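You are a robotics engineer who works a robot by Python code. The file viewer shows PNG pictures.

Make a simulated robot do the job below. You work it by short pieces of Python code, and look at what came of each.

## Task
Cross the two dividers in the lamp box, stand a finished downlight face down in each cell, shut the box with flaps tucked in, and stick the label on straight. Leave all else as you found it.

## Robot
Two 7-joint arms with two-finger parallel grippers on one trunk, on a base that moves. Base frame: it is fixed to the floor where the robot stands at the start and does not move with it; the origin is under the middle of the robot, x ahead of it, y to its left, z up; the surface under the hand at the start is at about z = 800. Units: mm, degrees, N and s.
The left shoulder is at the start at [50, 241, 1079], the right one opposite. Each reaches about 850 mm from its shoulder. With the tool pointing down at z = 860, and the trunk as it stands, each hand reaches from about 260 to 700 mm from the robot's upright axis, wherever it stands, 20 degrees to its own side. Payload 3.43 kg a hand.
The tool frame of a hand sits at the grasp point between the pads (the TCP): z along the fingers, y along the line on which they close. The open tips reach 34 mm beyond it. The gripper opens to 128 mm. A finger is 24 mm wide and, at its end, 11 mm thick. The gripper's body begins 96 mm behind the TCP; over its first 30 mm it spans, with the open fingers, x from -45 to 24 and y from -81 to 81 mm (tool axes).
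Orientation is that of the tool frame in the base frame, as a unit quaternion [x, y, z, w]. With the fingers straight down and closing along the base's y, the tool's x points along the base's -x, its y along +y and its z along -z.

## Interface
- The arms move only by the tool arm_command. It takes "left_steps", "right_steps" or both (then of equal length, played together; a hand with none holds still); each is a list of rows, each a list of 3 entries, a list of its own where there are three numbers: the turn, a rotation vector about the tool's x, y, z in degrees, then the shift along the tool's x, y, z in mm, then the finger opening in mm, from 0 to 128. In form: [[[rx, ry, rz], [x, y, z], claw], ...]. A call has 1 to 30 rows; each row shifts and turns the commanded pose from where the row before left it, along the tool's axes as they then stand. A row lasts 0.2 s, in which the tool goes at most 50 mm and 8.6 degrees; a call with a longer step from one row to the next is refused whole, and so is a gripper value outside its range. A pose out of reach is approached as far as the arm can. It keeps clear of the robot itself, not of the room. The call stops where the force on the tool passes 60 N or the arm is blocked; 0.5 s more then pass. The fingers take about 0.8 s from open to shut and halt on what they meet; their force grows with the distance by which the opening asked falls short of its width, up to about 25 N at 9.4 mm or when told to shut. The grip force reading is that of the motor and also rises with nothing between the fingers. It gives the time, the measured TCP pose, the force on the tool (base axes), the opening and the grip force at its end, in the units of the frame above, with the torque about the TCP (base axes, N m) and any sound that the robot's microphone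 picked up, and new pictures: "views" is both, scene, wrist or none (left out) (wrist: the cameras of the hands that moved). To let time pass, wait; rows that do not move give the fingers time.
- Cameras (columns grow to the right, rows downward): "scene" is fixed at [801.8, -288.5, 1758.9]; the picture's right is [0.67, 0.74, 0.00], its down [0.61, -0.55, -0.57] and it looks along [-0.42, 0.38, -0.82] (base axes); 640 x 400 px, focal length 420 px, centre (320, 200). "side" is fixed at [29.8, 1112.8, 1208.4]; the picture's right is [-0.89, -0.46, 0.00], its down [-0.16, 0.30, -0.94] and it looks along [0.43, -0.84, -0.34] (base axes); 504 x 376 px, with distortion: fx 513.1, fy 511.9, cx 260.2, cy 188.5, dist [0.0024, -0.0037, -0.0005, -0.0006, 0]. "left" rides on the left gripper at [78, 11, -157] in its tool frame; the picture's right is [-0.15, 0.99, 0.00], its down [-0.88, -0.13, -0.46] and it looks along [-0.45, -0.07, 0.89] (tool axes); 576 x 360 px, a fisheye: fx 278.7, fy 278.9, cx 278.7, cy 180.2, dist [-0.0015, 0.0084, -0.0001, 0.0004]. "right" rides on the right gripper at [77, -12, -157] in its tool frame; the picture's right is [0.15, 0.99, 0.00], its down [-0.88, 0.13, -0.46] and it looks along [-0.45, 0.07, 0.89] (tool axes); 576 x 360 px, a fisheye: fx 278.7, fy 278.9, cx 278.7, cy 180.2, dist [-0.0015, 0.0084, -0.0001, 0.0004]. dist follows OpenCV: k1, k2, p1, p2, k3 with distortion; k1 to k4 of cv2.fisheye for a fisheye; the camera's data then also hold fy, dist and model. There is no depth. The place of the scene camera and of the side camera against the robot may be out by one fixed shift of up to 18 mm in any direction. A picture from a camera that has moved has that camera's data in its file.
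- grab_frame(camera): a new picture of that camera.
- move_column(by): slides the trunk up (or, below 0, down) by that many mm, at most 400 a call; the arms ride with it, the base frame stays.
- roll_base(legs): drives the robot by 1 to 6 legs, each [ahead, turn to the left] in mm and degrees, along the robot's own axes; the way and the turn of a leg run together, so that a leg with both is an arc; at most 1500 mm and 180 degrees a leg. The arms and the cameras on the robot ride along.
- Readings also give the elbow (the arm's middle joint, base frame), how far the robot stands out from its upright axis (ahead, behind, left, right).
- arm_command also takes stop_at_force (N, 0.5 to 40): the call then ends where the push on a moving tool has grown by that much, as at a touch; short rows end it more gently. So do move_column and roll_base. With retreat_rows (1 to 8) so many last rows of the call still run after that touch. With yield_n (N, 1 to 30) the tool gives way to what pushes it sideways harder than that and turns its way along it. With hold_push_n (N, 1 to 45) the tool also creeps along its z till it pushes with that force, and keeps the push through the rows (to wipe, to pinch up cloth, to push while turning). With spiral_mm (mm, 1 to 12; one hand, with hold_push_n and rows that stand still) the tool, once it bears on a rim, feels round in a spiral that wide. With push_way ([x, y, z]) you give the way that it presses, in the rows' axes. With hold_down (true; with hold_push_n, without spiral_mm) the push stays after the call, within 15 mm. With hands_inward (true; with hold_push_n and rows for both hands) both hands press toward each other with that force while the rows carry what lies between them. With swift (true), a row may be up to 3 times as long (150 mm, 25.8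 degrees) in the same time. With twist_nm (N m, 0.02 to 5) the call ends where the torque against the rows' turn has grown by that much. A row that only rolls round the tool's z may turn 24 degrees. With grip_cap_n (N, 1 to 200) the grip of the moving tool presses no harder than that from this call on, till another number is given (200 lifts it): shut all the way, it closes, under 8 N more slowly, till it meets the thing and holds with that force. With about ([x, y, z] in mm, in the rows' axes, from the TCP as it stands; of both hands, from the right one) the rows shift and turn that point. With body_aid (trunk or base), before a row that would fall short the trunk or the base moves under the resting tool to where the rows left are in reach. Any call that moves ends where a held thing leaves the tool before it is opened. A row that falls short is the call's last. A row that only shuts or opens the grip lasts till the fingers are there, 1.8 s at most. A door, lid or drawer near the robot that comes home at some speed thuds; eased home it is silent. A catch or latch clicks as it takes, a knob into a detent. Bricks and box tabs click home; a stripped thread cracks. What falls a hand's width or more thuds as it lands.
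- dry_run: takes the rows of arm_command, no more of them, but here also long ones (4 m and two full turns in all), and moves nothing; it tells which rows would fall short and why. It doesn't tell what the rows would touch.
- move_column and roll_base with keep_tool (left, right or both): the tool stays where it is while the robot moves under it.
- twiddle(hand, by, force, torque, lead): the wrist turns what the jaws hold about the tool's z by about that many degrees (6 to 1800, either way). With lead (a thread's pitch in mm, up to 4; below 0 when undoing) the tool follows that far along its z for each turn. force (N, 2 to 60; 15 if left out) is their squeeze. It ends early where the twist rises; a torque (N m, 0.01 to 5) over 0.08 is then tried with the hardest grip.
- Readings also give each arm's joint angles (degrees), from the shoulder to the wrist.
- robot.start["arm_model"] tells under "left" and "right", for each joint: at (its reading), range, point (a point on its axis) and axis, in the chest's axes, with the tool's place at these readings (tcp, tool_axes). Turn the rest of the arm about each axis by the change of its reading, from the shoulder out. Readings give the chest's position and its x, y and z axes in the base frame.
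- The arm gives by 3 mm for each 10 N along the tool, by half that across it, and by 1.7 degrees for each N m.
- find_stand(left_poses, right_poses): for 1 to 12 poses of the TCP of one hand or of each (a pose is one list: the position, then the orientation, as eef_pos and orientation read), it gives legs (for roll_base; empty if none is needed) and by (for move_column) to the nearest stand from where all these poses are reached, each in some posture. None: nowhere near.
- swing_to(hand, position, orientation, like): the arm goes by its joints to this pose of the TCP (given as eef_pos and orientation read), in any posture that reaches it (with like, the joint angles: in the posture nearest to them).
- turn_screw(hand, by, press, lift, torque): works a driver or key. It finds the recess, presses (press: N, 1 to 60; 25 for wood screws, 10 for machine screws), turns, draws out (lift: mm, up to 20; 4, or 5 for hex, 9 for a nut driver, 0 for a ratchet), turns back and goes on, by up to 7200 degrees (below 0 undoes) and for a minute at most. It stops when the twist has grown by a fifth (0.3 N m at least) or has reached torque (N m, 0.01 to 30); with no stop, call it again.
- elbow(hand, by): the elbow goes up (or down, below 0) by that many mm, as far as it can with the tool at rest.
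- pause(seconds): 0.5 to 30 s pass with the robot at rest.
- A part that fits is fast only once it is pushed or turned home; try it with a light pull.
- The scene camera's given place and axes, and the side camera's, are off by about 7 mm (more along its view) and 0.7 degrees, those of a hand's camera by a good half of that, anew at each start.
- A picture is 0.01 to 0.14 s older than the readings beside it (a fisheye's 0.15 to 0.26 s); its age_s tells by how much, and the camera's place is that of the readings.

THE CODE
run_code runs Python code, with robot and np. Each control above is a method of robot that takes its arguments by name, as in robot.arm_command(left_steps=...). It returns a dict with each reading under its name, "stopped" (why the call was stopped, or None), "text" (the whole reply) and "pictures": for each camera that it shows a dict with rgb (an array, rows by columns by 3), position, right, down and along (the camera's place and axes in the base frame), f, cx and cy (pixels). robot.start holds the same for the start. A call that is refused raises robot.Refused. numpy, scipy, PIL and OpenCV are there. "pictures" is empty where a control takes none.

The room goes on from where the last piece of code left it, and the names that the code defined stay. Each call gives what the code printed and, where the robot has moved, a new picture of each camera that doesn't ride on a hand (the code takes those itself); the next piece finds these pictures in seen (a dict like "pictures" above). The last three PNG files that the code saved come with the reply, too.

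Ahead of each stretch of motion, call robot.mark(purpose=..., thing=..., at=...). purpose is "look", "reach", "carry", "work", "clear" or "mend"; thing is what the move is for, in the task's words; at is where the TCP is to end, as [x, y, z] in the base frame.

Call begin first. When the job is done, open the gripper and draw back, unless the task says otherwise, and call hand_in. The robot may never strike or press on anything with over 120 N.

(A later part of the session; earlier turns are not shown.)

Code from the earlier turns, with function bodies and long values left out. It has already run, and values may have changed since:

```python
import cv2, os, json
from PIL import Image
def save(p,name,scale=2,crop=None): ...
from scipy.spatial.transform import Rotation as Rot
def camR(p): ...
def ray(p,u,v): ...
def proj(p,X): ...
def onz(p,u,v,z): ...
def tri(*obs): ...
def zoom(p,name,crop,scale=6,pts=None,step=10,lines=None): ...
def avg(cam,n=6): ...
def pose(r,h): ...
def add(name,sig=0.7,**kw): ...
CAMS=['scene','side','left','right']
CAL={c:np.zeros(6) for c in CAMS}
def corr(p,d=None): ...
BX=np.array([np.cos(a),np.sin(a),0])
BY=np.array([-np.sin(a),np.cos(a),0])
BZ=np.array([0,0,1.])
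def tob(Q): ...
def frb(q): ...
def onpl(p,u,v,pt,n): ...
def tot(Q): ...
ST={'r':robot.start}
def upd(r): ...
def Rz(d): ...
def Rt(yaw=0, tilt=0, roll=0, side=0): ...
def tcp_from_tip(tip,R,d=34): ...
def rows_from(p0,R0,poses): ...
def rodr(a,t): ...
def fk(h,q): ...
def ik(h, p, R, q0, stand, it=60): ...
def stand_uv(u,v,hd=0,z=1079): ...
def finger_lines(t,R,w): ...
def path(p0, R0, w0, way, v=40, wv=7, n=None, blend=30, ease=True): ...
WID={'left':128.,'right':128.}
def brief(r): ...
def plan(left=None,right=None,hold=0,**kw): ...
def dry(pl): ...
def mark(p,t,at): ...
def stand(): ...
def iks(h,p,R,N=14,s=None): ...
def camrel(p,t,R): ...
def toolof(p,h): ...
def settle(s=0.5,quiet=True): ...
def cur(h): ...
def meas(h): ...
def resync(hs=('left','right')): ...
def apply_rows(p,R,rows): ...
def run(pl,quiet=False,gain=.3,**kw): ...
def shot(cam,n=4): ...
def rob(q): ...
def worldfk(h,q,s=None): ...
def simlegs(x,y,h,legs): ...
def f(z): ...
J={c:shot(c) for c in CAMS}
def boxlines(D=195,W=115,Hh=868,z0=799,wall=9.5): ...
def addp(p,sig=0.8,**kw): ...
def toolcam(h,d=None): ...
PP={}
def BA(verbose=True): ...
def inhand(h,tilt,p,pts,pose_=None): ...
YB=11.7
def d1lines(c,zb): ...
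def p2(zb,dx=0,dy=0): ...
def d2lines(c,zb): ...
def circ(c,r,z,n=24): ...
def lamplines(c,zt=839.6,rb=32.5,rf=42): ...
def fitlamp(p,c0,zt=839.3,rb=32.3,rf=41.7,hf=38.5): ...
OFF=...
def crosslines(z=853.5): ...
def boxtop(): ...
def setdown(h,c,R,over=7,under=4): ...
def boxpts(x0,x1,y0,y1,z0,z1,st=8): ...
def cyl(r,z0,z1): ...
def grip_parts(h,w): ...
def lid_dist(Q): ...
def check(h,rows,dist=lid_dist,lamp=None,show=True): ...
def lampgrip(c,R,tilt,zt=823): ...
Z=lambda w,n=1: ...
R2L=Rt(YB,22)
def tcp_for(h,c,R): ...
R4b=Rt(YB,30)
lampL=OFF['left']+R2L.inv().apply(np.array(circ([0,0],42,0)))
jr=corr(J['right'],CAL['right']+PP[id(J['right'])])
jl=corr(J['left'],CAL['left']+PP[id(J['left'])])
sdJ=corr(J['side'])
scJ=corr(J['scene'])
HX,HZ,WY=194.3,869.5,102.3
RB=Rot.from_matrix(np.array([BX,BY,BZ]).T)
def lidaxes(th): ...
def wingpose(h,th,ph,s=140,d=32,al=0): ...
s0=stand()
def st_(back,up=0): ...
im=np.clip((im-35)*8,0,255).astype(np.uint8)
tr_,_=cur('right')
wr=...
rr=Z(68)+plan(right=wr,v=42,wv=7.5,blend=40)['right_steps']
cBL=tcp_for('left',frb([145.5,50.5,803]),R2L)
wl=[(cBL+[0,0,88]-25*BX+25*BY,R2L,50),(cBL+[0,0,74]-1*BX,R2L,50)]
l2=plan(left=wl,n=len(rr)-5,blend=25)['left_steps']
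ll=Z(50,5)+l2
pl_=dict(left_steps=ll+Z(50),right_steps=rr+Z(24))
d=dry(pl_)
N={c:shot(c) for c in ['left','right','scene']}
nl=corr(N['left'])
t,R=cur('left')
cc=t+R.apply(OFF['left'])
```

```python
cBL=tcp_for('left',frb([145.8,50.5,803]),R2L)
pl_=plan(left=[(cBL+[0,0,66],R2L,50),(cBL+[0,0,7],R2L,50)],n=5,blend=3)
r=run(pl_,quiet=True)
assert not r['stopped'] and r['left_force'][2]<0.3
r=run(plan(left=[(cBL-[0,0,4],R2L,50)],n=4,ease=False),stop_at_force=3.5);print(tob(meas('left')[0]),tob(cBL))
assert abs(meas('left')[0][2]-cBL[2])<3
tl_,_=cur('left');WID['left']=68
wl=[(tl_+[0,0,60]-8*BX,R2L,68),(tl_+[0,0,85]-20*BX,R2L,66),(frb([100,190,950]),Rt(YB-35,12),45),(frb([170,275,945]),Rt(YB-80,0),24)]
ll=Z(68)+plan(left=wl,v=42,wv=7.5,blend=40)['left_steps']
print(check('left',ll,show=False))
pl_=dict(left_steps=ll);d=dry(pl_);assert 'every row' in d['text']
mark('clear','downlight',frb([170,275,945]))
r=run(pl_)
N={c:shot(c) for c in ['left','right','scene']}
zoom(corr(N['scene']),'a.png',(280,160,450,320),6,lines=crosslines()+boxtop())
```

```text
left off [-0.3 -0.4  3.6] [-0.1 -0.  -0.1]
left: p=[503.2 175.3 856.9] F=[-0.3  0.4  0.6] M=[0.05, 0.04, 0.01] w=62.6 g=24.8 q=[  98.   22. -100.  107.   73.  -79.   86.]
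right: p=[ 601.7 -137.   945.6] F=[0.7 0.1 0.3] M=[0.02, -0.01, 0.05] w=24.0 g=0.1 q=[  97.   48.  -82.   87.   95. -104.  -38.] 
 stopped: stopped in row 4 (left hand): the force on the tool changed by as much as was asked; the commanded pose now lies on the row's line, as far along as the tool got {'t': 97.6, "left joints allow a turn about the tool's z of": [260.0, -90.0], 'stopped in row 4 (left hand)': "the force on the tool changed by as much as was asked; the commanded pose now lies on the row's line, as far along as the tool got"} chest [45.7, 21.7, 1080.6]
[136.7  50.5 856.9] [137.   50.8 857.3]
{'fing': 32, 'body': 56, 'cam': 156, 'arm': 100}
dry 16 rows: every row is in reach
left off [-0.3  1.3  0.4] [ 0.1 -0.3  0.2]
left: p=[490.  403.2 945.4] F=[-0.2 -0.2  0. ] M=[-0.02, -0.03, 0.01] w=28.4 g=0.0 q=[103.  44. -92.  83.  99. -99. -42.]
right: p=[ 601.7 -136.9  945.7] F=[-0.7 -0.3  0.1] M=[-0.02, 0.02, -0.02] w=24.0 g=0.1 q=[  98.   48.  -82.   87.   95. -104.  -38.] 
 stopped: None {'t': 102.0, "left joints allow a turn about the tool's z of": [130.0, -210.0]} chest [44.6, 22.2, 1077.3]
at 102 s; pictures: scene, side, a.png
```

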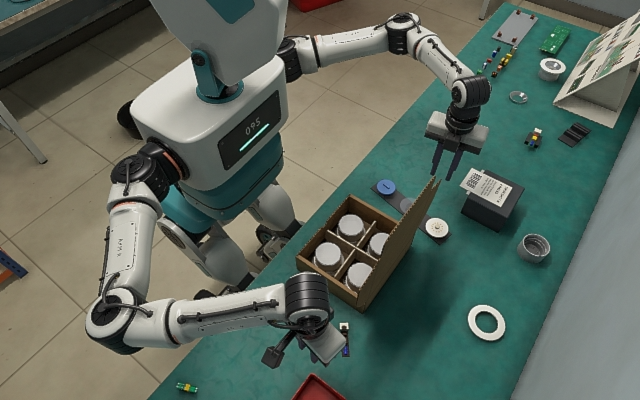

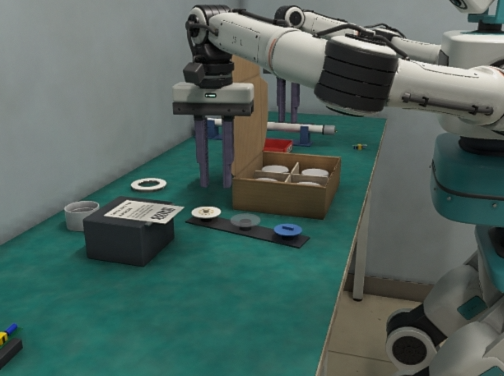

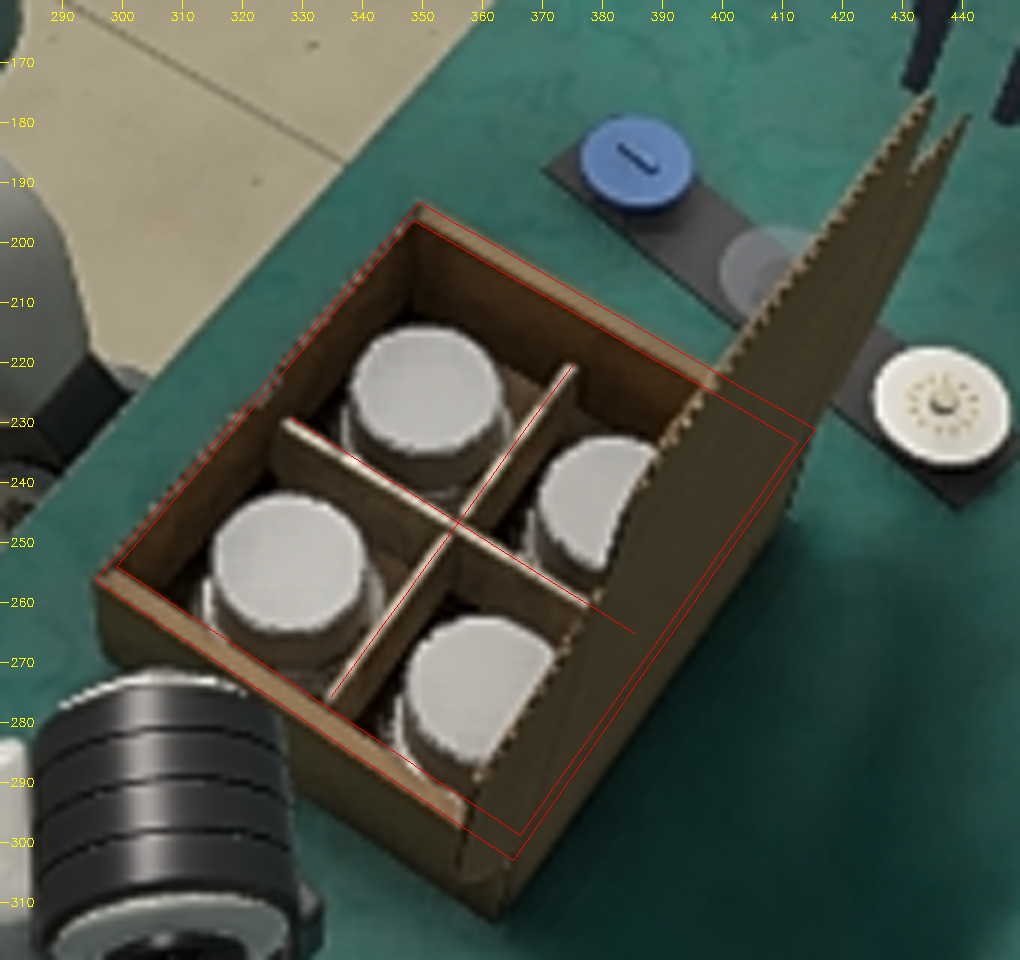

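```python
mark('reach','box flaps',wingpose('right',91.3,0)[0])
r=upd(robot.move_column(by=100));brief(r)
r=upd(robot.roll_base(legs=[[-70,0]]));brief(r)
settle();resync();print(stand(),tob([*stand()[:2],0]))
TH0=91.3
ways={}
for h in('left','right'):
    ways[h]=[(*wingpose(h,TH0,0,d=115),24),(*wingpose(h,TH0,0,d=88),24)]
pl_=plan(**ways,hold=2);d=dry(pl_)
for h in ways: print(check(h,pl_[h+'_steps'],show=False))
full={}
for h in('left','right'):
    seq=[(*wingpose(h,TH0,0,d=88),24),(*wingpose(h,TH0,0),24)]+[(*wingpose(h,TH0,p),3) for p in (24,47,70,94)]+[(*wingpose(h,t,94),3) for t in (80,70,60,50,45,40,35,30,26)]
    full[h+'_steps']=rows_from(*cur(h),seq)
d=dry(full)
```

```text
left: p=[ 488.9  403.3 1043.5] F=[-0.1  0.6  0. ] M=[-0.02, 0.01, 0.03] w=24.4 g=0.1 q=[103.  44. -91.  83.  98. -98. -42.]
right: p=[ 601.6 -137.3 1044.5] F=[ 0.4 -0.7 -0.6] M=[0.0, -0.02, 0.02] w=24.0 g=0.0 q=[  97.   48.  -82.   87.   95. -104.  -38.] 
 stopped: None {'t': 104.0} chest [44.2, 21.8, 1181.7]
left: p=[ 420.8  387.6 1045.4] F=[ 0.8 -0.5 -0.4] M=[0.01, 0.03, 0.0] w=24.4 g=0.0 q=[103.  44. -91.  83.  98. -99. -42.]
right: p=[ 533.4 -153.  1045.1] F=[-0.2  0.  -0.6] M=[-0.02, -0.03, 0.04] w=24.0 g=0.0 q=[  97.   48.  -82.   87.   95. -104.  -38.] 
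 stopped: None {'t': 105.3} chest [-23.6, 4.9, 1180.6]
(-23.4, 4.9, np.float64(13.549885116896075), 1180.6) [-413.5   -9.6    0. ]
dry 7 rows: every row is in reach
{'fing': 14, 'body': 44, 'cam': 150, 'arm': 126}
{'fing': 14, 'body': 44, 'cam': 150, 'arm': 126}
dry 15 rows: every row is in reach
at 106 s; pictures: scene, side
```

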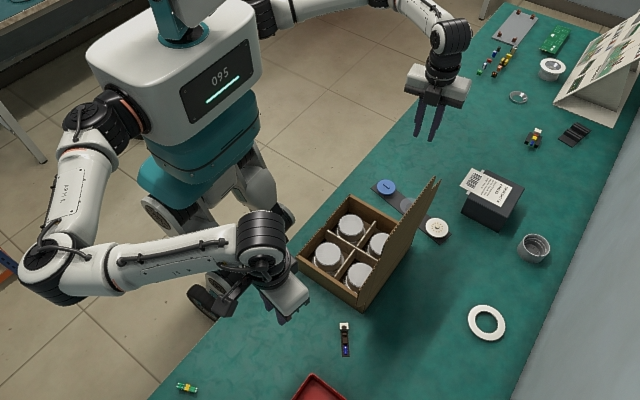

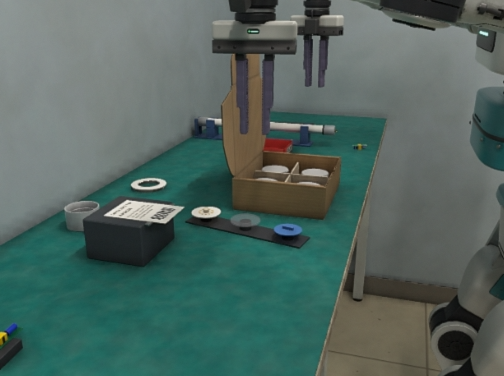

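```python
mark('reach','box flaps',ways['right'][-1][0])
r=run(pl_)
WOUT=[(0,2),(11,5),(21,13.6),(31,25.5),(42,43),(51,63),(60,84),(60,162),(0,183)]
def lidlines(th,phl=0,phr=0,psi=0):
    es,en=lidaxes(th);H0=np.array([HX,0,HZ]);ey=np.array([0,1.,0]);L=[]
    L.append([frb(H0+s*es+y*ey) for s,y in[(0,-WY),(191.5,-WY),(191.5,WY),(0,WY),(0,-WY)]])
    for sg,ph in((1,phl),(-1,phr)):
        p=np.radians(ph);ed=np.cos(p)*sg*ey+np.sin(p)*en
        L.append([frb(H0+sg*WY*ey+s*es+d*ed) for d,s in WOUT])
    p=np.radians(psi);ef=np.cos(p)*es+np.sin(p)*en
    L.append([frb(H0+191.5*es+d*ef+y*ey) for d,y in[(0,-97.7),(45,-97.7),(56,-93),(60,-83),(60,83),(56,93),(45,97.7),(0,97.7)]])
    return L
N={c:shot(c) for c in CAMS}
zoom(corr(N['left']),'a.png',(180,30,400,290),4,lines=lidlines(TH0),step=20)
zoom(corr(N['right']),'b.png',(180,30,400,290),4,lines=lidlines(TH0),step=20)
zoom(corr(N['side']),'c.png',(190,10,350,230),5,lines=lidlines(TH0),step=20)
```

```text
left off [-1.1 -1.1 -2.3] [ 0.1  0.2 -0.1]
right off [0.8 0.7 1.7] [ 0.1 -0.   0.1]
left: p=[ 534.   323.6 1041.2] F=[0.2 0.4 0.2] M=[-0.03, 0.02, -0.02] w=24.4 g=0.1 q=[ 100.   14.  -90.   42.   95. -100.  -64.]
right: p=[ 613.1  -47.3 1045.2] F=[-0.7  0.9  0.1] M=[0.01, 0.03, 0.0] w=24.0 g=0.1 q=[  97.   20.  -83.   49.   89. -103.  -58.] 
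 stopped: None {'t': 107.4, "left joints allow a turn about the tool's z of": [100.0, -230.0], "right joints allow a turn about the tool's z of": [230.0, -110.0]} chest [-23.5, 4.9, 1180.6]
at 107 s; pictures: scene, side, a.png, b.png, c.png
```

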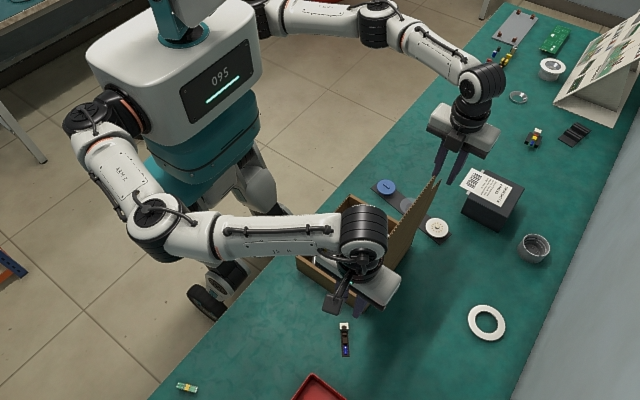

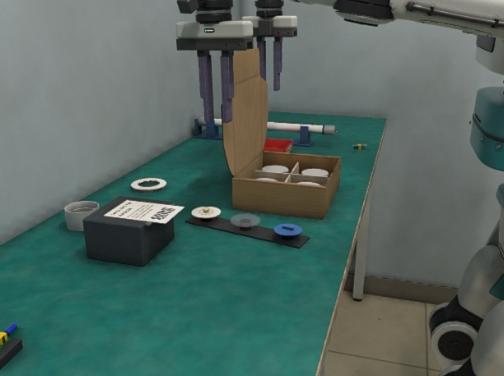

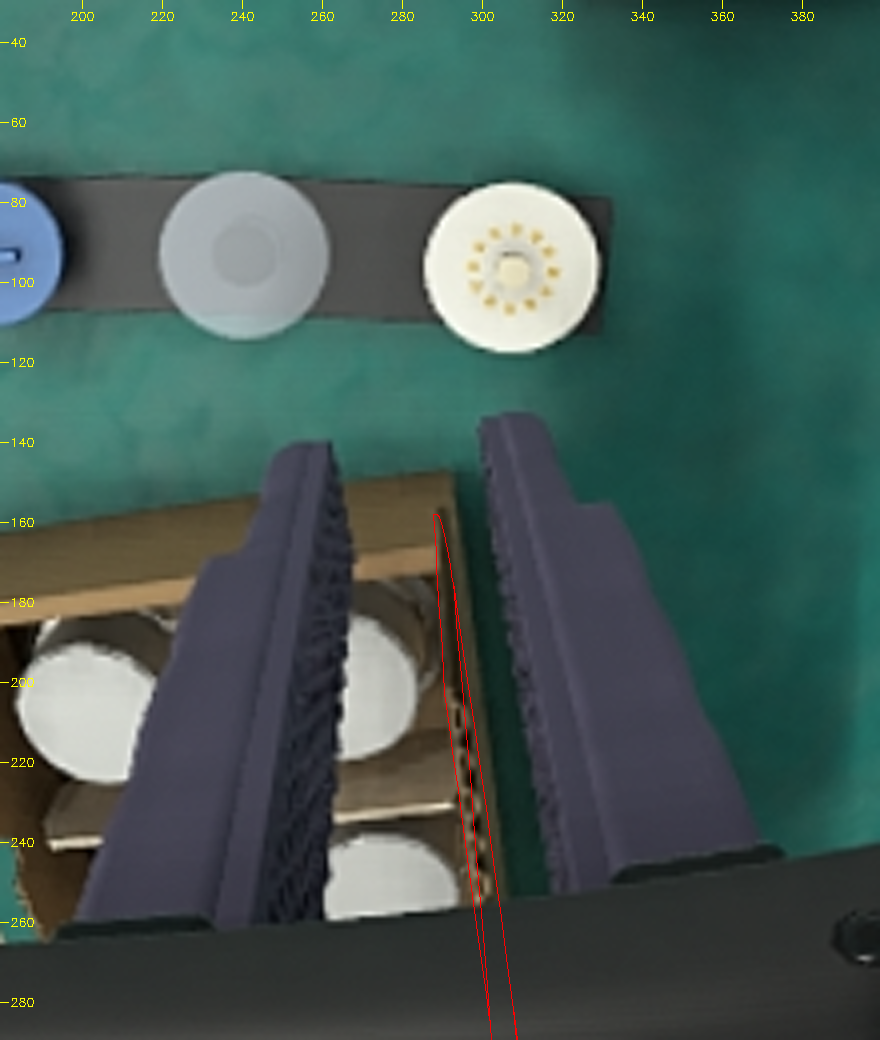

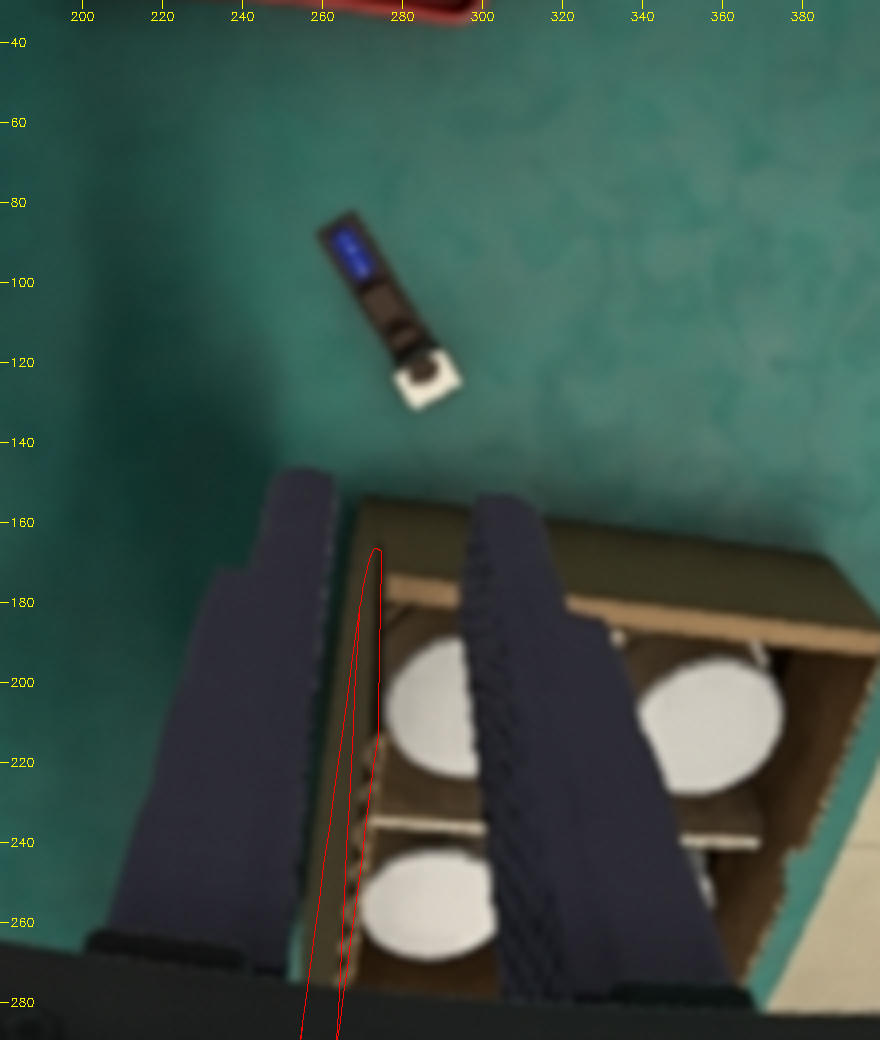

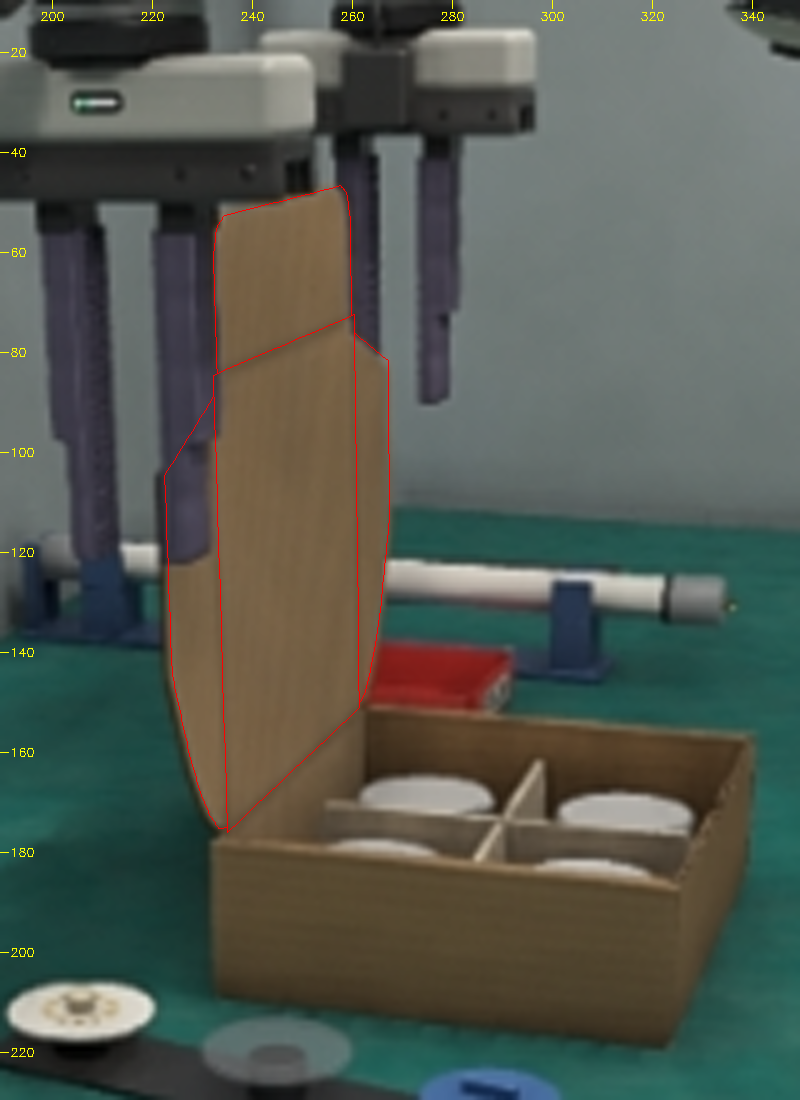

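```python
DD=34
pl_=plan(left=[(*wingpose('left',TH0,0,d=DD),22)],right=[(*wingpose('right',TH0,0,d=DD),22)],v=22)
mark('reach','box flaps',wingpose('right',TH0,0,d=DD)[0])
r=run(pl_,quiet=True)
r=run(dict(left_steps=Z(0,2),right_steps=Z(0,2)),grip_cap_n=12)
N={c:shot(c) for c in CAMS}
zoom(corr(N['left']),'a.png',(180,30,400,290),4,lines=lidlines(TH0),step=20)
zoom(corr(N['side']),'c.png',(190,10,350,230),5,lines=lidlines(TH0),step=20)
```

```text
left off [-0.   1.   0.7] [ 0.1 -0.1 -0. ]
right off [-1.  -0.1  0.3] [-0.1 -0.1  0. ]
left: p=[ 546.2  273.3 1044.5] F=[-0.1 -0.2 -0.2] M=[-0.01, 0.05, 0.0] w=2.0 g=13.1 q=[100.   7. -91.  36.  96. -99. -62.]
right: p=[ 600.1    4.7 1043.9] F=[ 0.1 -0.6  1.1] M=[-0.01, -0.01, 0.02] w=2.2 g=12.8 q=[  98.   13.  -85.   45.   92. -101.  -55.] 
 stopped: None {'t': 111.2, "left joints allow a turn about the tool's z of": [110.0, -230.0], "right joints allow a turn about the tool's z of": [220.0, -110.0]} chest [-24.3, 5.8, 1183.7]
at 111 s; pictures: scene, side, a.png, c.png
```

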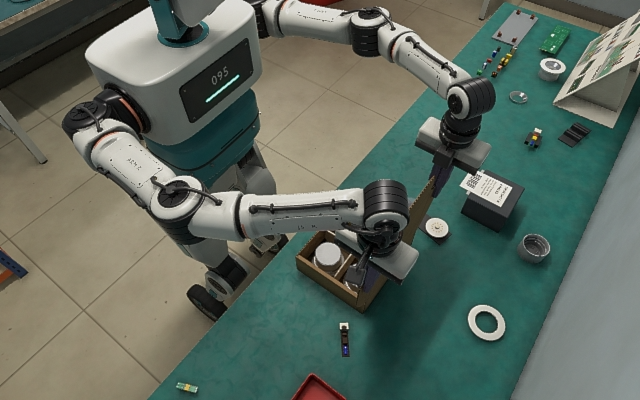

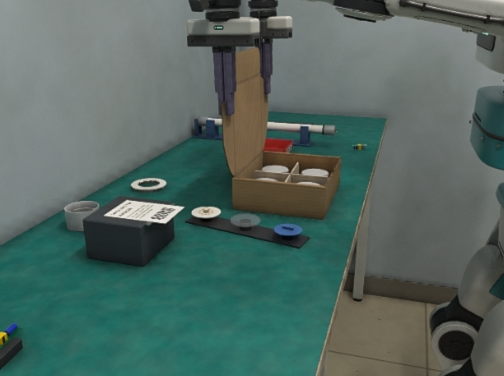

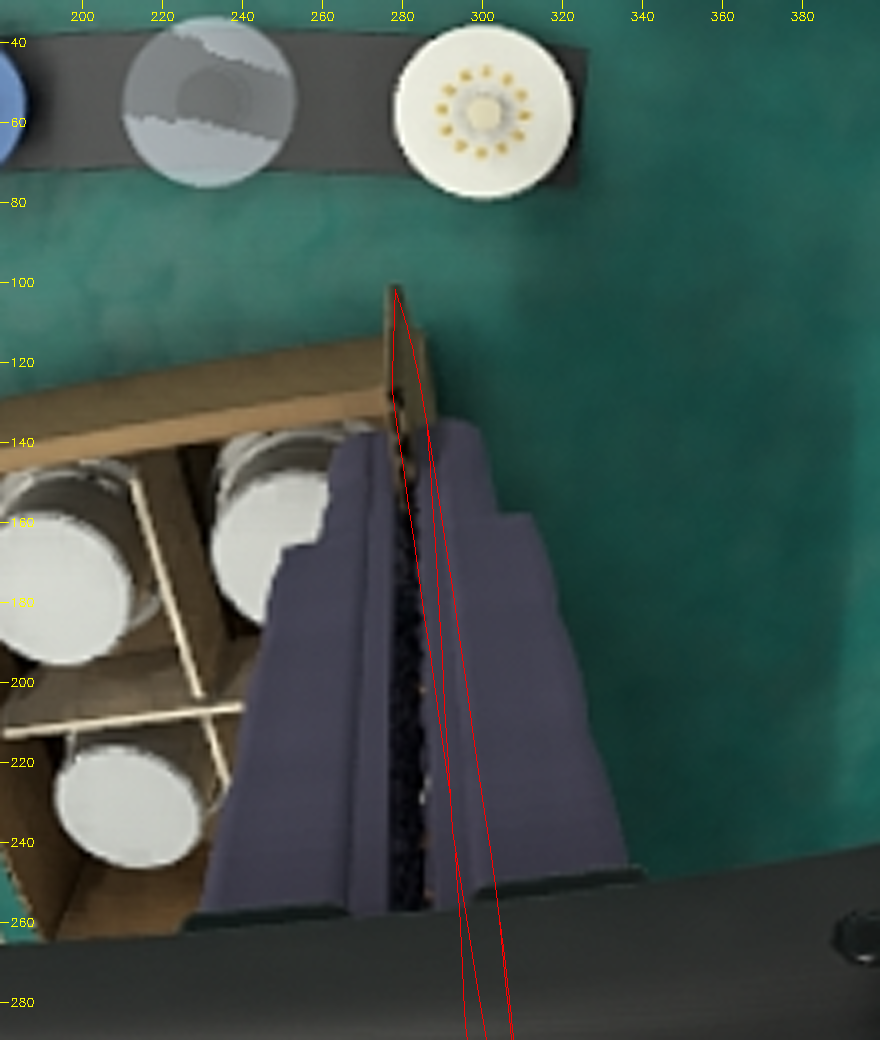

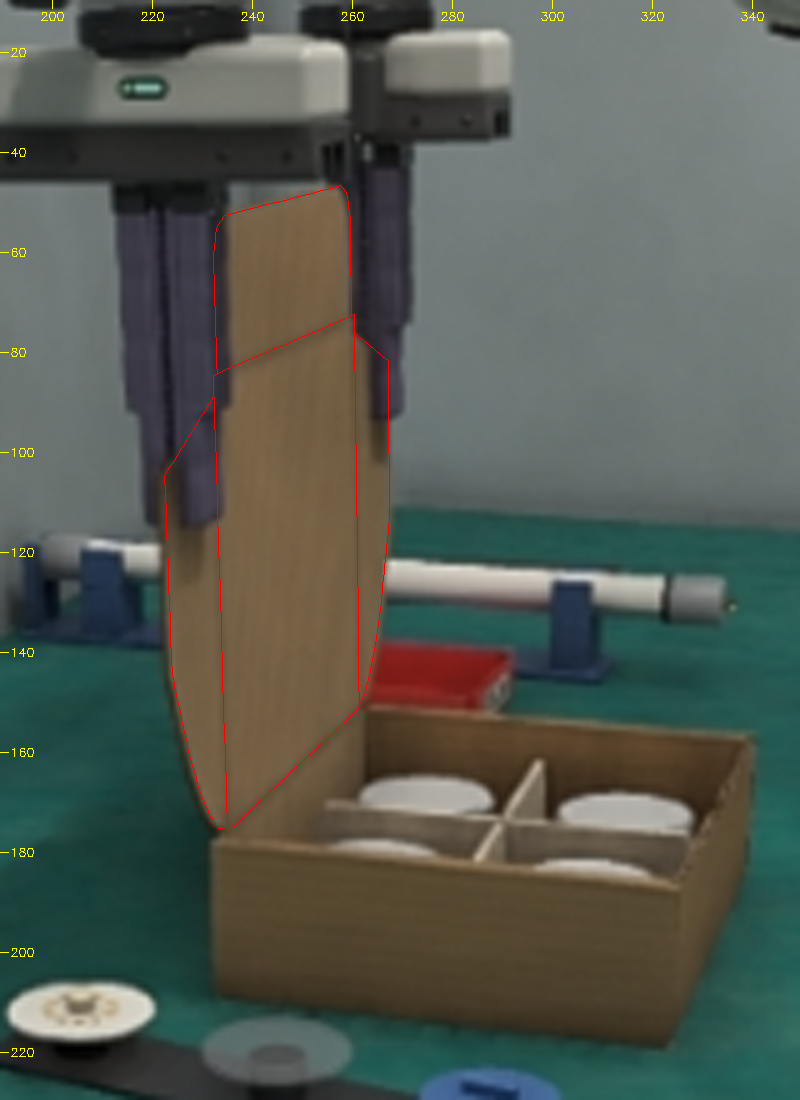

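```python
def wingrows(seq,w=0,hs=('left','right')):
    return {h+'_steps':rows_from(*cur(h),[(*wingpose(h,t,p,d=DD),w) for t,p in seq]) for h in hs}
PH=94
seq=[(TH0,p) for p in np.linspace(0,PH,15)[1:]]
pl_=wingrows(seq);d=dry(pl_);assert 'every row' in d['text']
mark('work','box flaps',wingpose('right',TH0,PH,d=DD)[0])
r=run(pl_,stop_at_force=12)
r=settle(quiet=False)
N={c:shot(c) for c in CAMS}
LL=lidlines(TH0,PH,PH)+boxtop()
zoom(corr(N['left']),'a.png',(160,30,400,290),4,lines=LL,step=20)
zoom(corr(N['right']),'b.png',(160,30,400,290),4,lines=LL,step=20)
zoom(corr(N['side']),'c.png',(190,10,350,230),5,lines=LL,step=20)
```

```text
dry 14 rows: every row is in reach
left off [-0.5  0.7  0.4] [-0.1 -0.5  0.2]
right off [-1.2 -0.7 -0.5] [-0.  -0.1 -0.4]
left: p=[ 519.7  230.  1044.6] F=[1.6 3.5 1.9] M=[-0.03, 0.15, -0.04] w=2.0 g=13.5 q=[103.  10. -94.  52. 102. -97.  44.]
right: p=[ 559.6   32.9 1043.7] F=[-3.3 -0.3  1.2] M=[-0.02, -0.24, 0.09] w=2.3 g=13.4 q=[  98.   14.  -83.   58.   93. -102.   49.] 
 stopped: None {'t': 114.4, "left joints allow a turn about the tool's z of": [210.0, -130.0], "right joints allow a turn about the tool's z of": [120.0, -220.0]} chest [-23.9, 5.2, 1178.0]
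left: p=[ 519.8  229.9 1044.6] F=[2.6 3.6 0.6] M=[0.0, 0.0, -0.1] w=2.0 g=13.5 q=[103.  10. -94.  52. 102. -97.  44.]
right: p=[ 559.7   32.9 1043.7] F=[-3.1 -0.8  2.2] M=[-0.07, -0.05, 0.14] w=2.3 g=13.4 q=[  98.   14.  -83.   58.   93. -102.   49.] 
 stopped: None {'t': 114.9} chest [-23.9, 5.2, 1178.0]
at 115 s; pictures: scene, side, a.png, b.png, c.png
```

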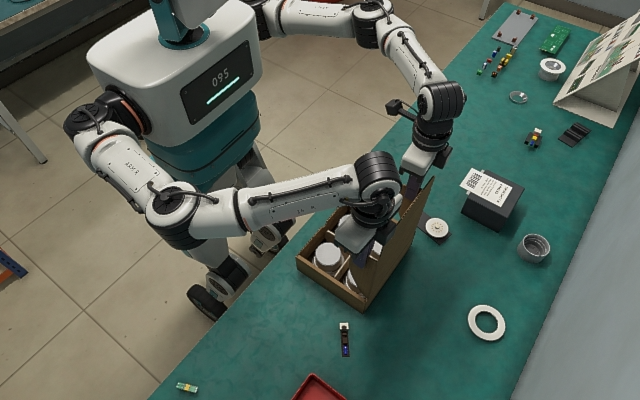

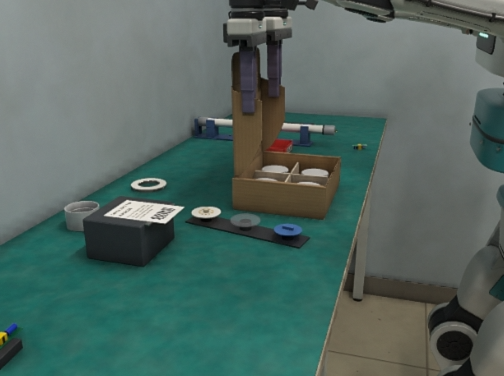

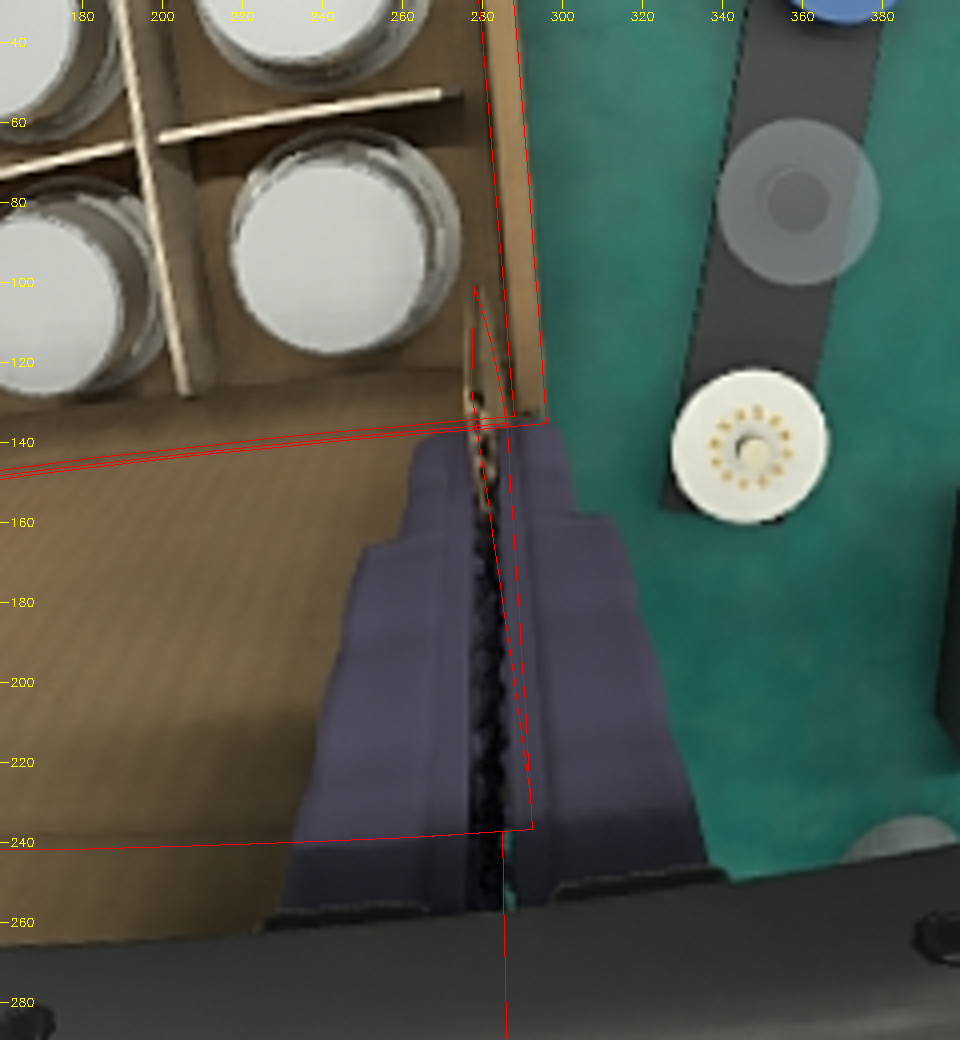

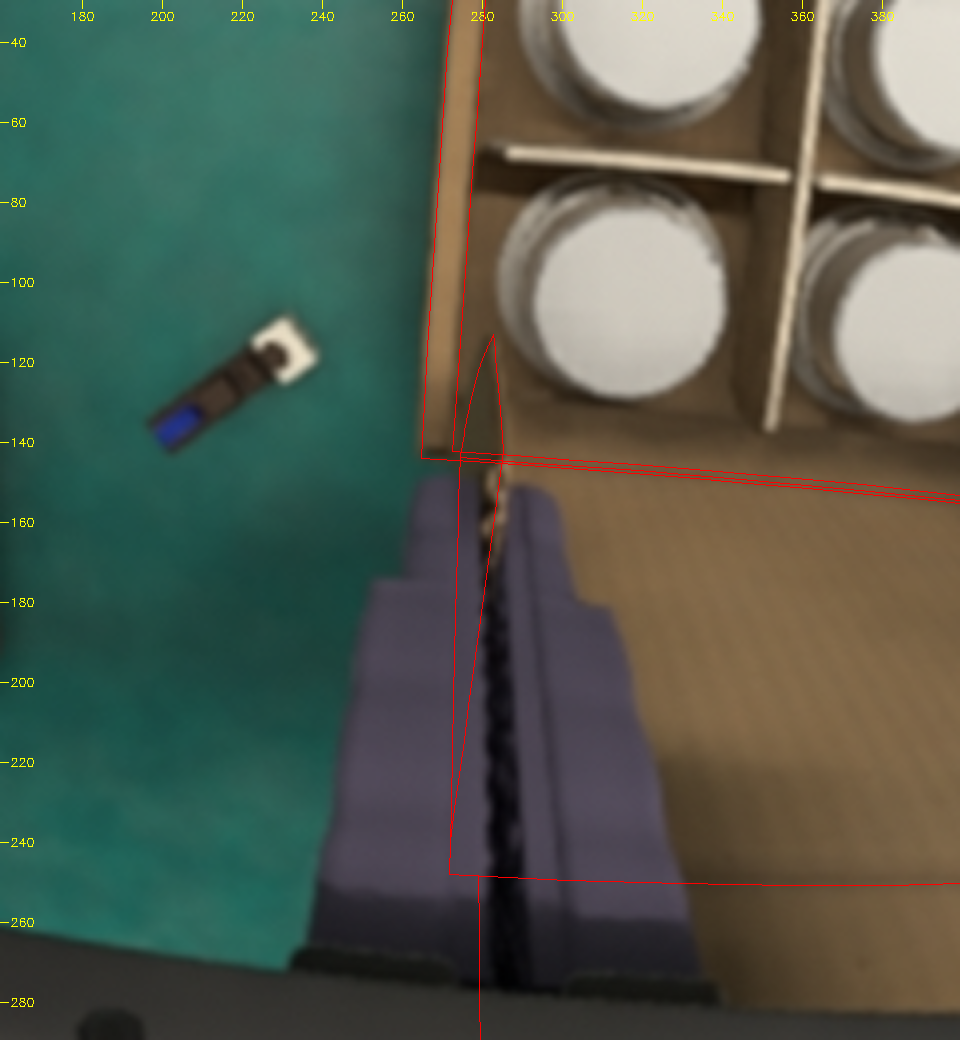

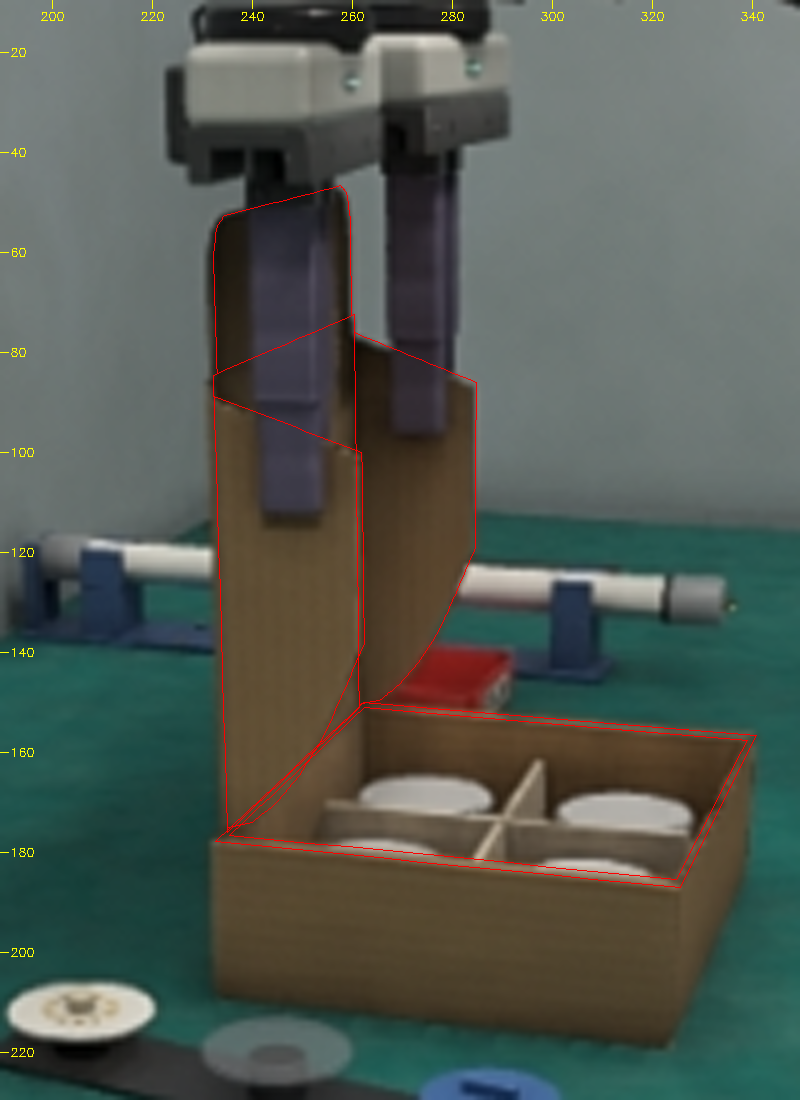

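```python
ths=np.linspace(TH0,28,19)[1:]
seq=[(t,float(np.interp(t,[28,38,91],[91.5,94,94]))) for t in ths]
pl_=wingrows(seq);d=dry(pl_);assert 'every row' in d['text']
mark('work','box lid',wingpose('right',28,91.5,d=DD)[0])
r=run(pl_,stop_at_force=10)
r=settle(quiet=False)
N={c:shot(c) for c in CAMS}
LL=lidlines(28,91.5,91.5)+boxtop()
zoom(corr(N['left']),'a.png',(100,30,400,290),4,step=20)
zoom(corr(N['scene']),'b.png',(270,150,440,325),6,lines=LL,step=20)
zoom(corr(N['side']),'c.png',(215,90,385,230),6,lines=LL,step=20)
```

```text
dry 18 rows: every row is in reach
left off [-0.  -1.   0.9] [-0.  -0.3 -0.1]
right off [ 0.5 -1.1  0.1] [ 0.1 -0.2 -0.2]
left: p=[383.2 201.5 922.1] F=[0.2 1.  0.9] M=[0.1, -0.3, 0.03] w=2.0 g=13.1 q=[  89.   23. -126.  135.    9.  -99.  126.]
right: p=[424.8   2.8 921.3] F=[-1.2 -0.6  0.8] M=[-0.09, 0.12, 0.01] w=2.2 g=12.7 q=[  82.   27. -119.  135.    5. -104.  119.] 
 stopped: None {'t': 123.5, "left joints allow a turn about the tool's z of": [330.0, -130.0], "right joints allow a turn about the tool's z of": [130.0, -330.0]} chest [-24.8, 6.0, 1179.5]
left: p=[383.2 201.5 922. ] F=[-0.1 -0.3  2. ] M=[0.06, -0.33, 0.02] w=2.0 g=13.3 q=[  89.   23. -126.  135.    8.  -99.  126.]
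right: p=[424.7   2.8 921.2] F=[-0.6 -0.5  1.6] M=[-0.07, 0.02, 0.0] w=2.2 g=13.1 q=[  82.   27. -119.  135.    5. -104.  119.] 
 stopped: None {'t': 124.0} chest [-24.9, 6.0, 1179.5]
at 124 s; pictures: scene, side, a.png, b.png, c.png
```

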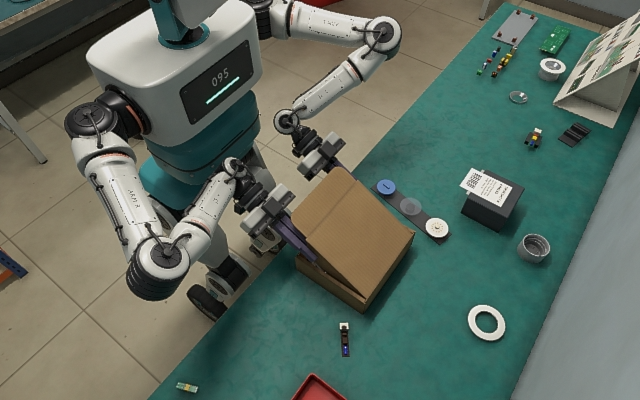

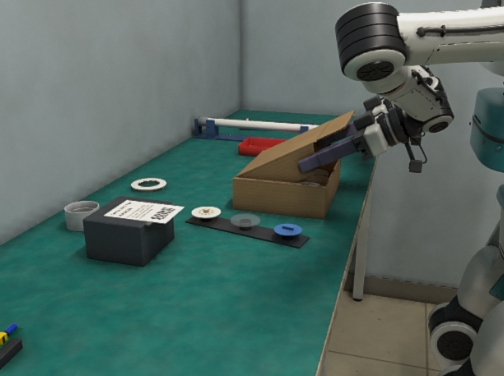

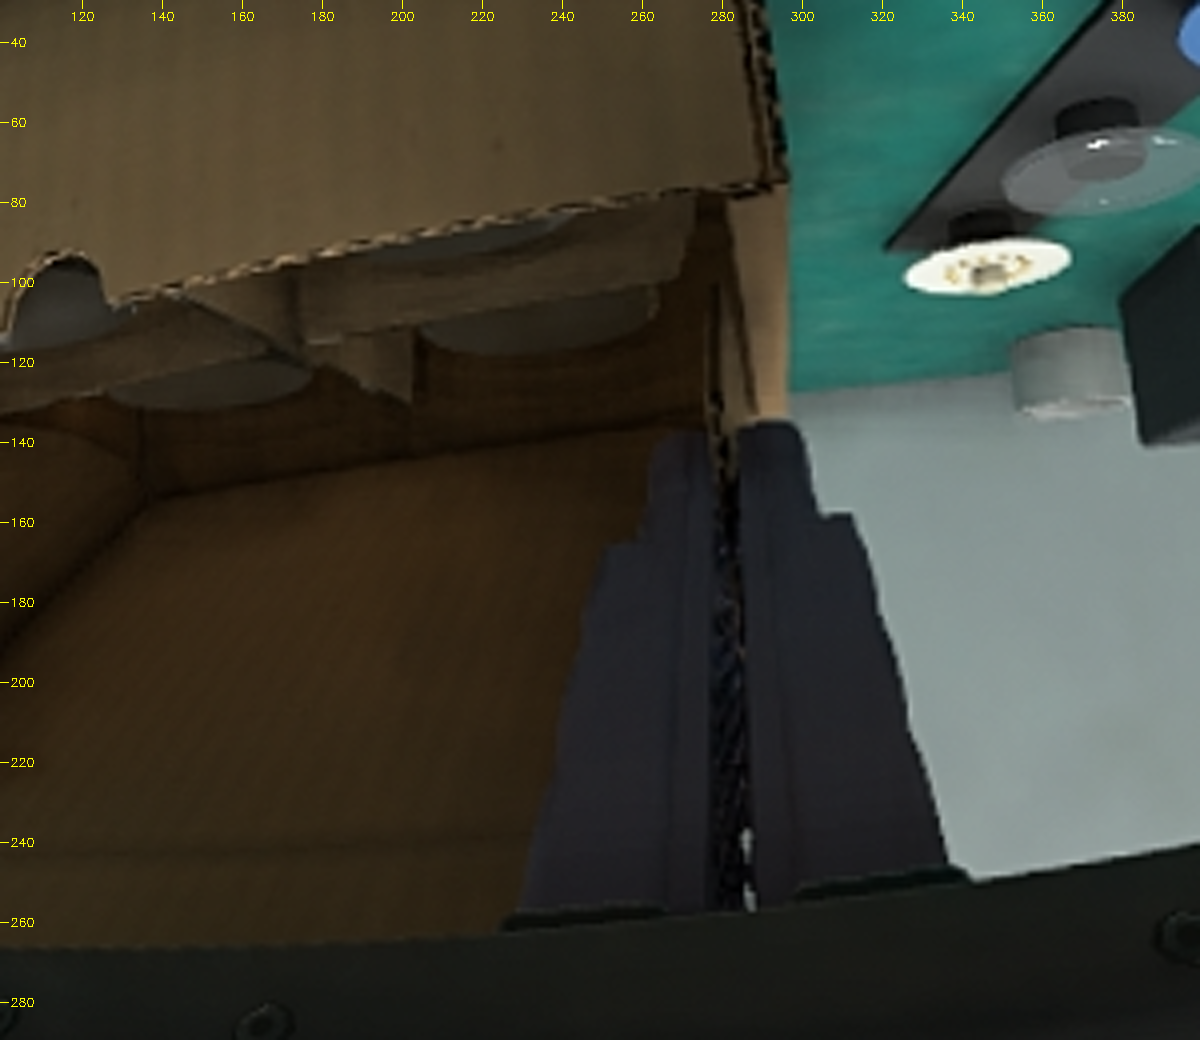

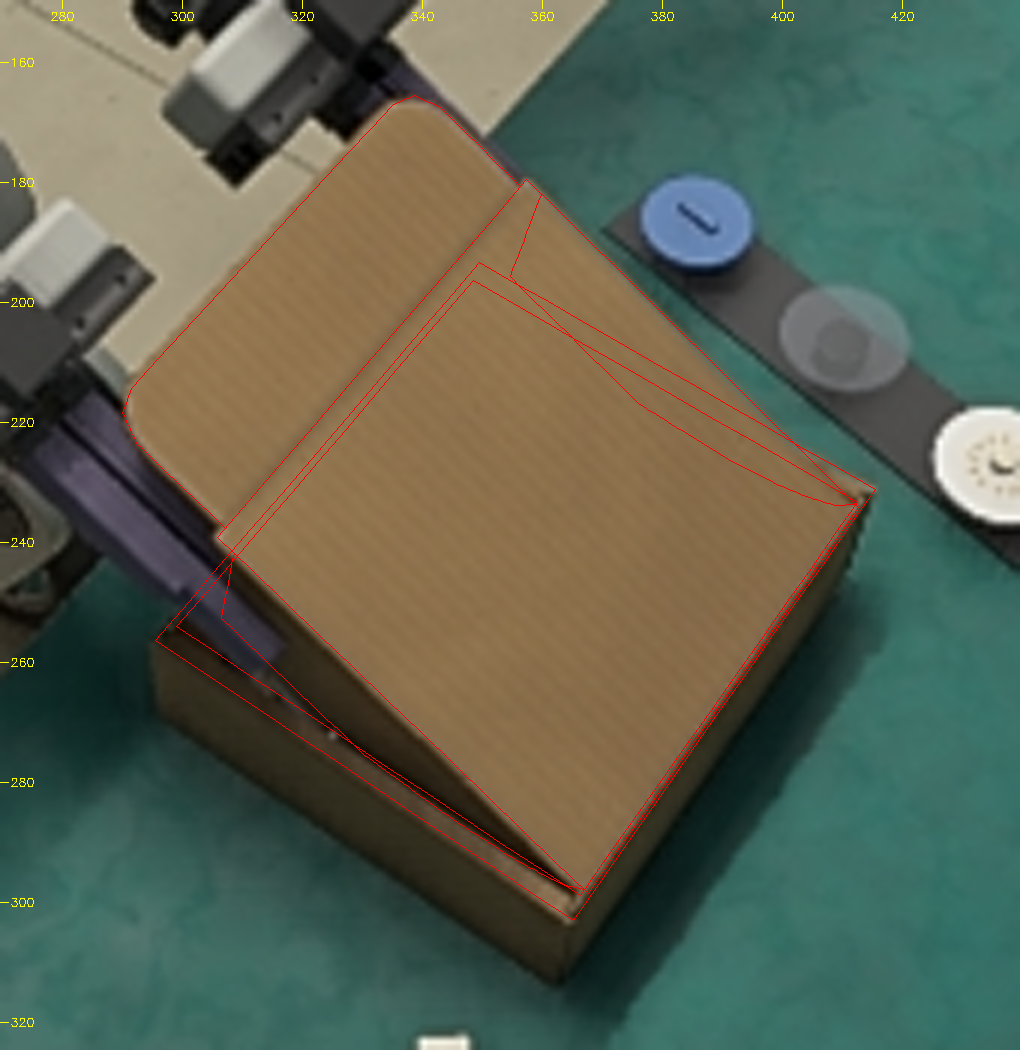

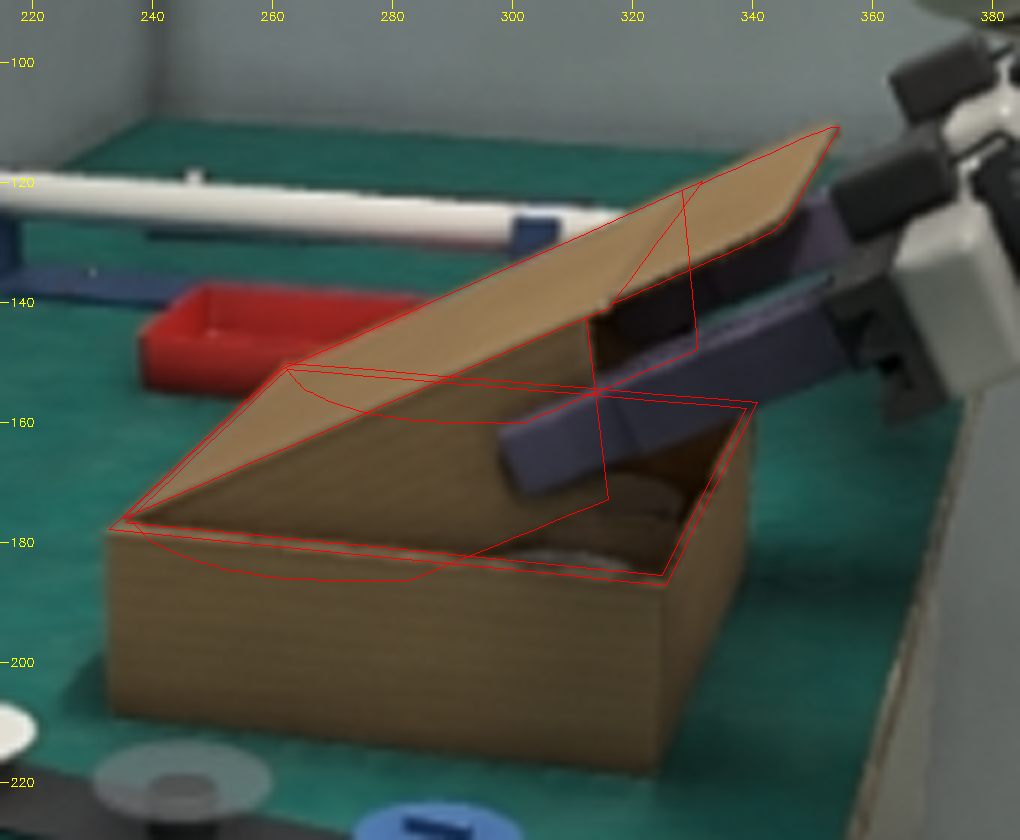

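```python
mark('clear','box flaps',cur('right')[0])
r=run(dict(left_steps=Z(14,3),right_steps=Z(14,3)),grip_cap_n=200)
N={c:shot(c) for c in CAMS}
zoom(corr(N['side']),'c.png',(215,70,385,230),6,lines=LL,step=20)
zoom(corr(N['left']),'a.png',(100,30,400,290),4,step=20)
```

```text
left off [-0.2 -1.   0.3] [-0.3  0.3  0. ]
right off [ 0.3 -0.8  0.2] [-0.3  0.1  0.2]
left: p=[383.  201.2 921.8] F=[-0.5  0.1  0.4] M=[0.02, 0.01, 0.01] w=14.2 g=0.1 q=[  90.   23. -126.  135.   10.  -99.  125.]
right: p=[424.8   2.8 921.4] F=[0.7 1.  0.2] M=[-0.01, 0.0, 0.01] w=14.2 g=0.1 q=[  82.   27. -119.  136.    6. -104.  119.] 
 stopped: None {'t': 125.1, "left joints allow a turn about the tool's z of": [330.0, -130.0], "right joints allow a turn about the tool's z of": [130.0, -330.0]} chest [-24.6, 6.0, 1179.5]
at 125 s; pictures: scene, side, c.png, a.png
```

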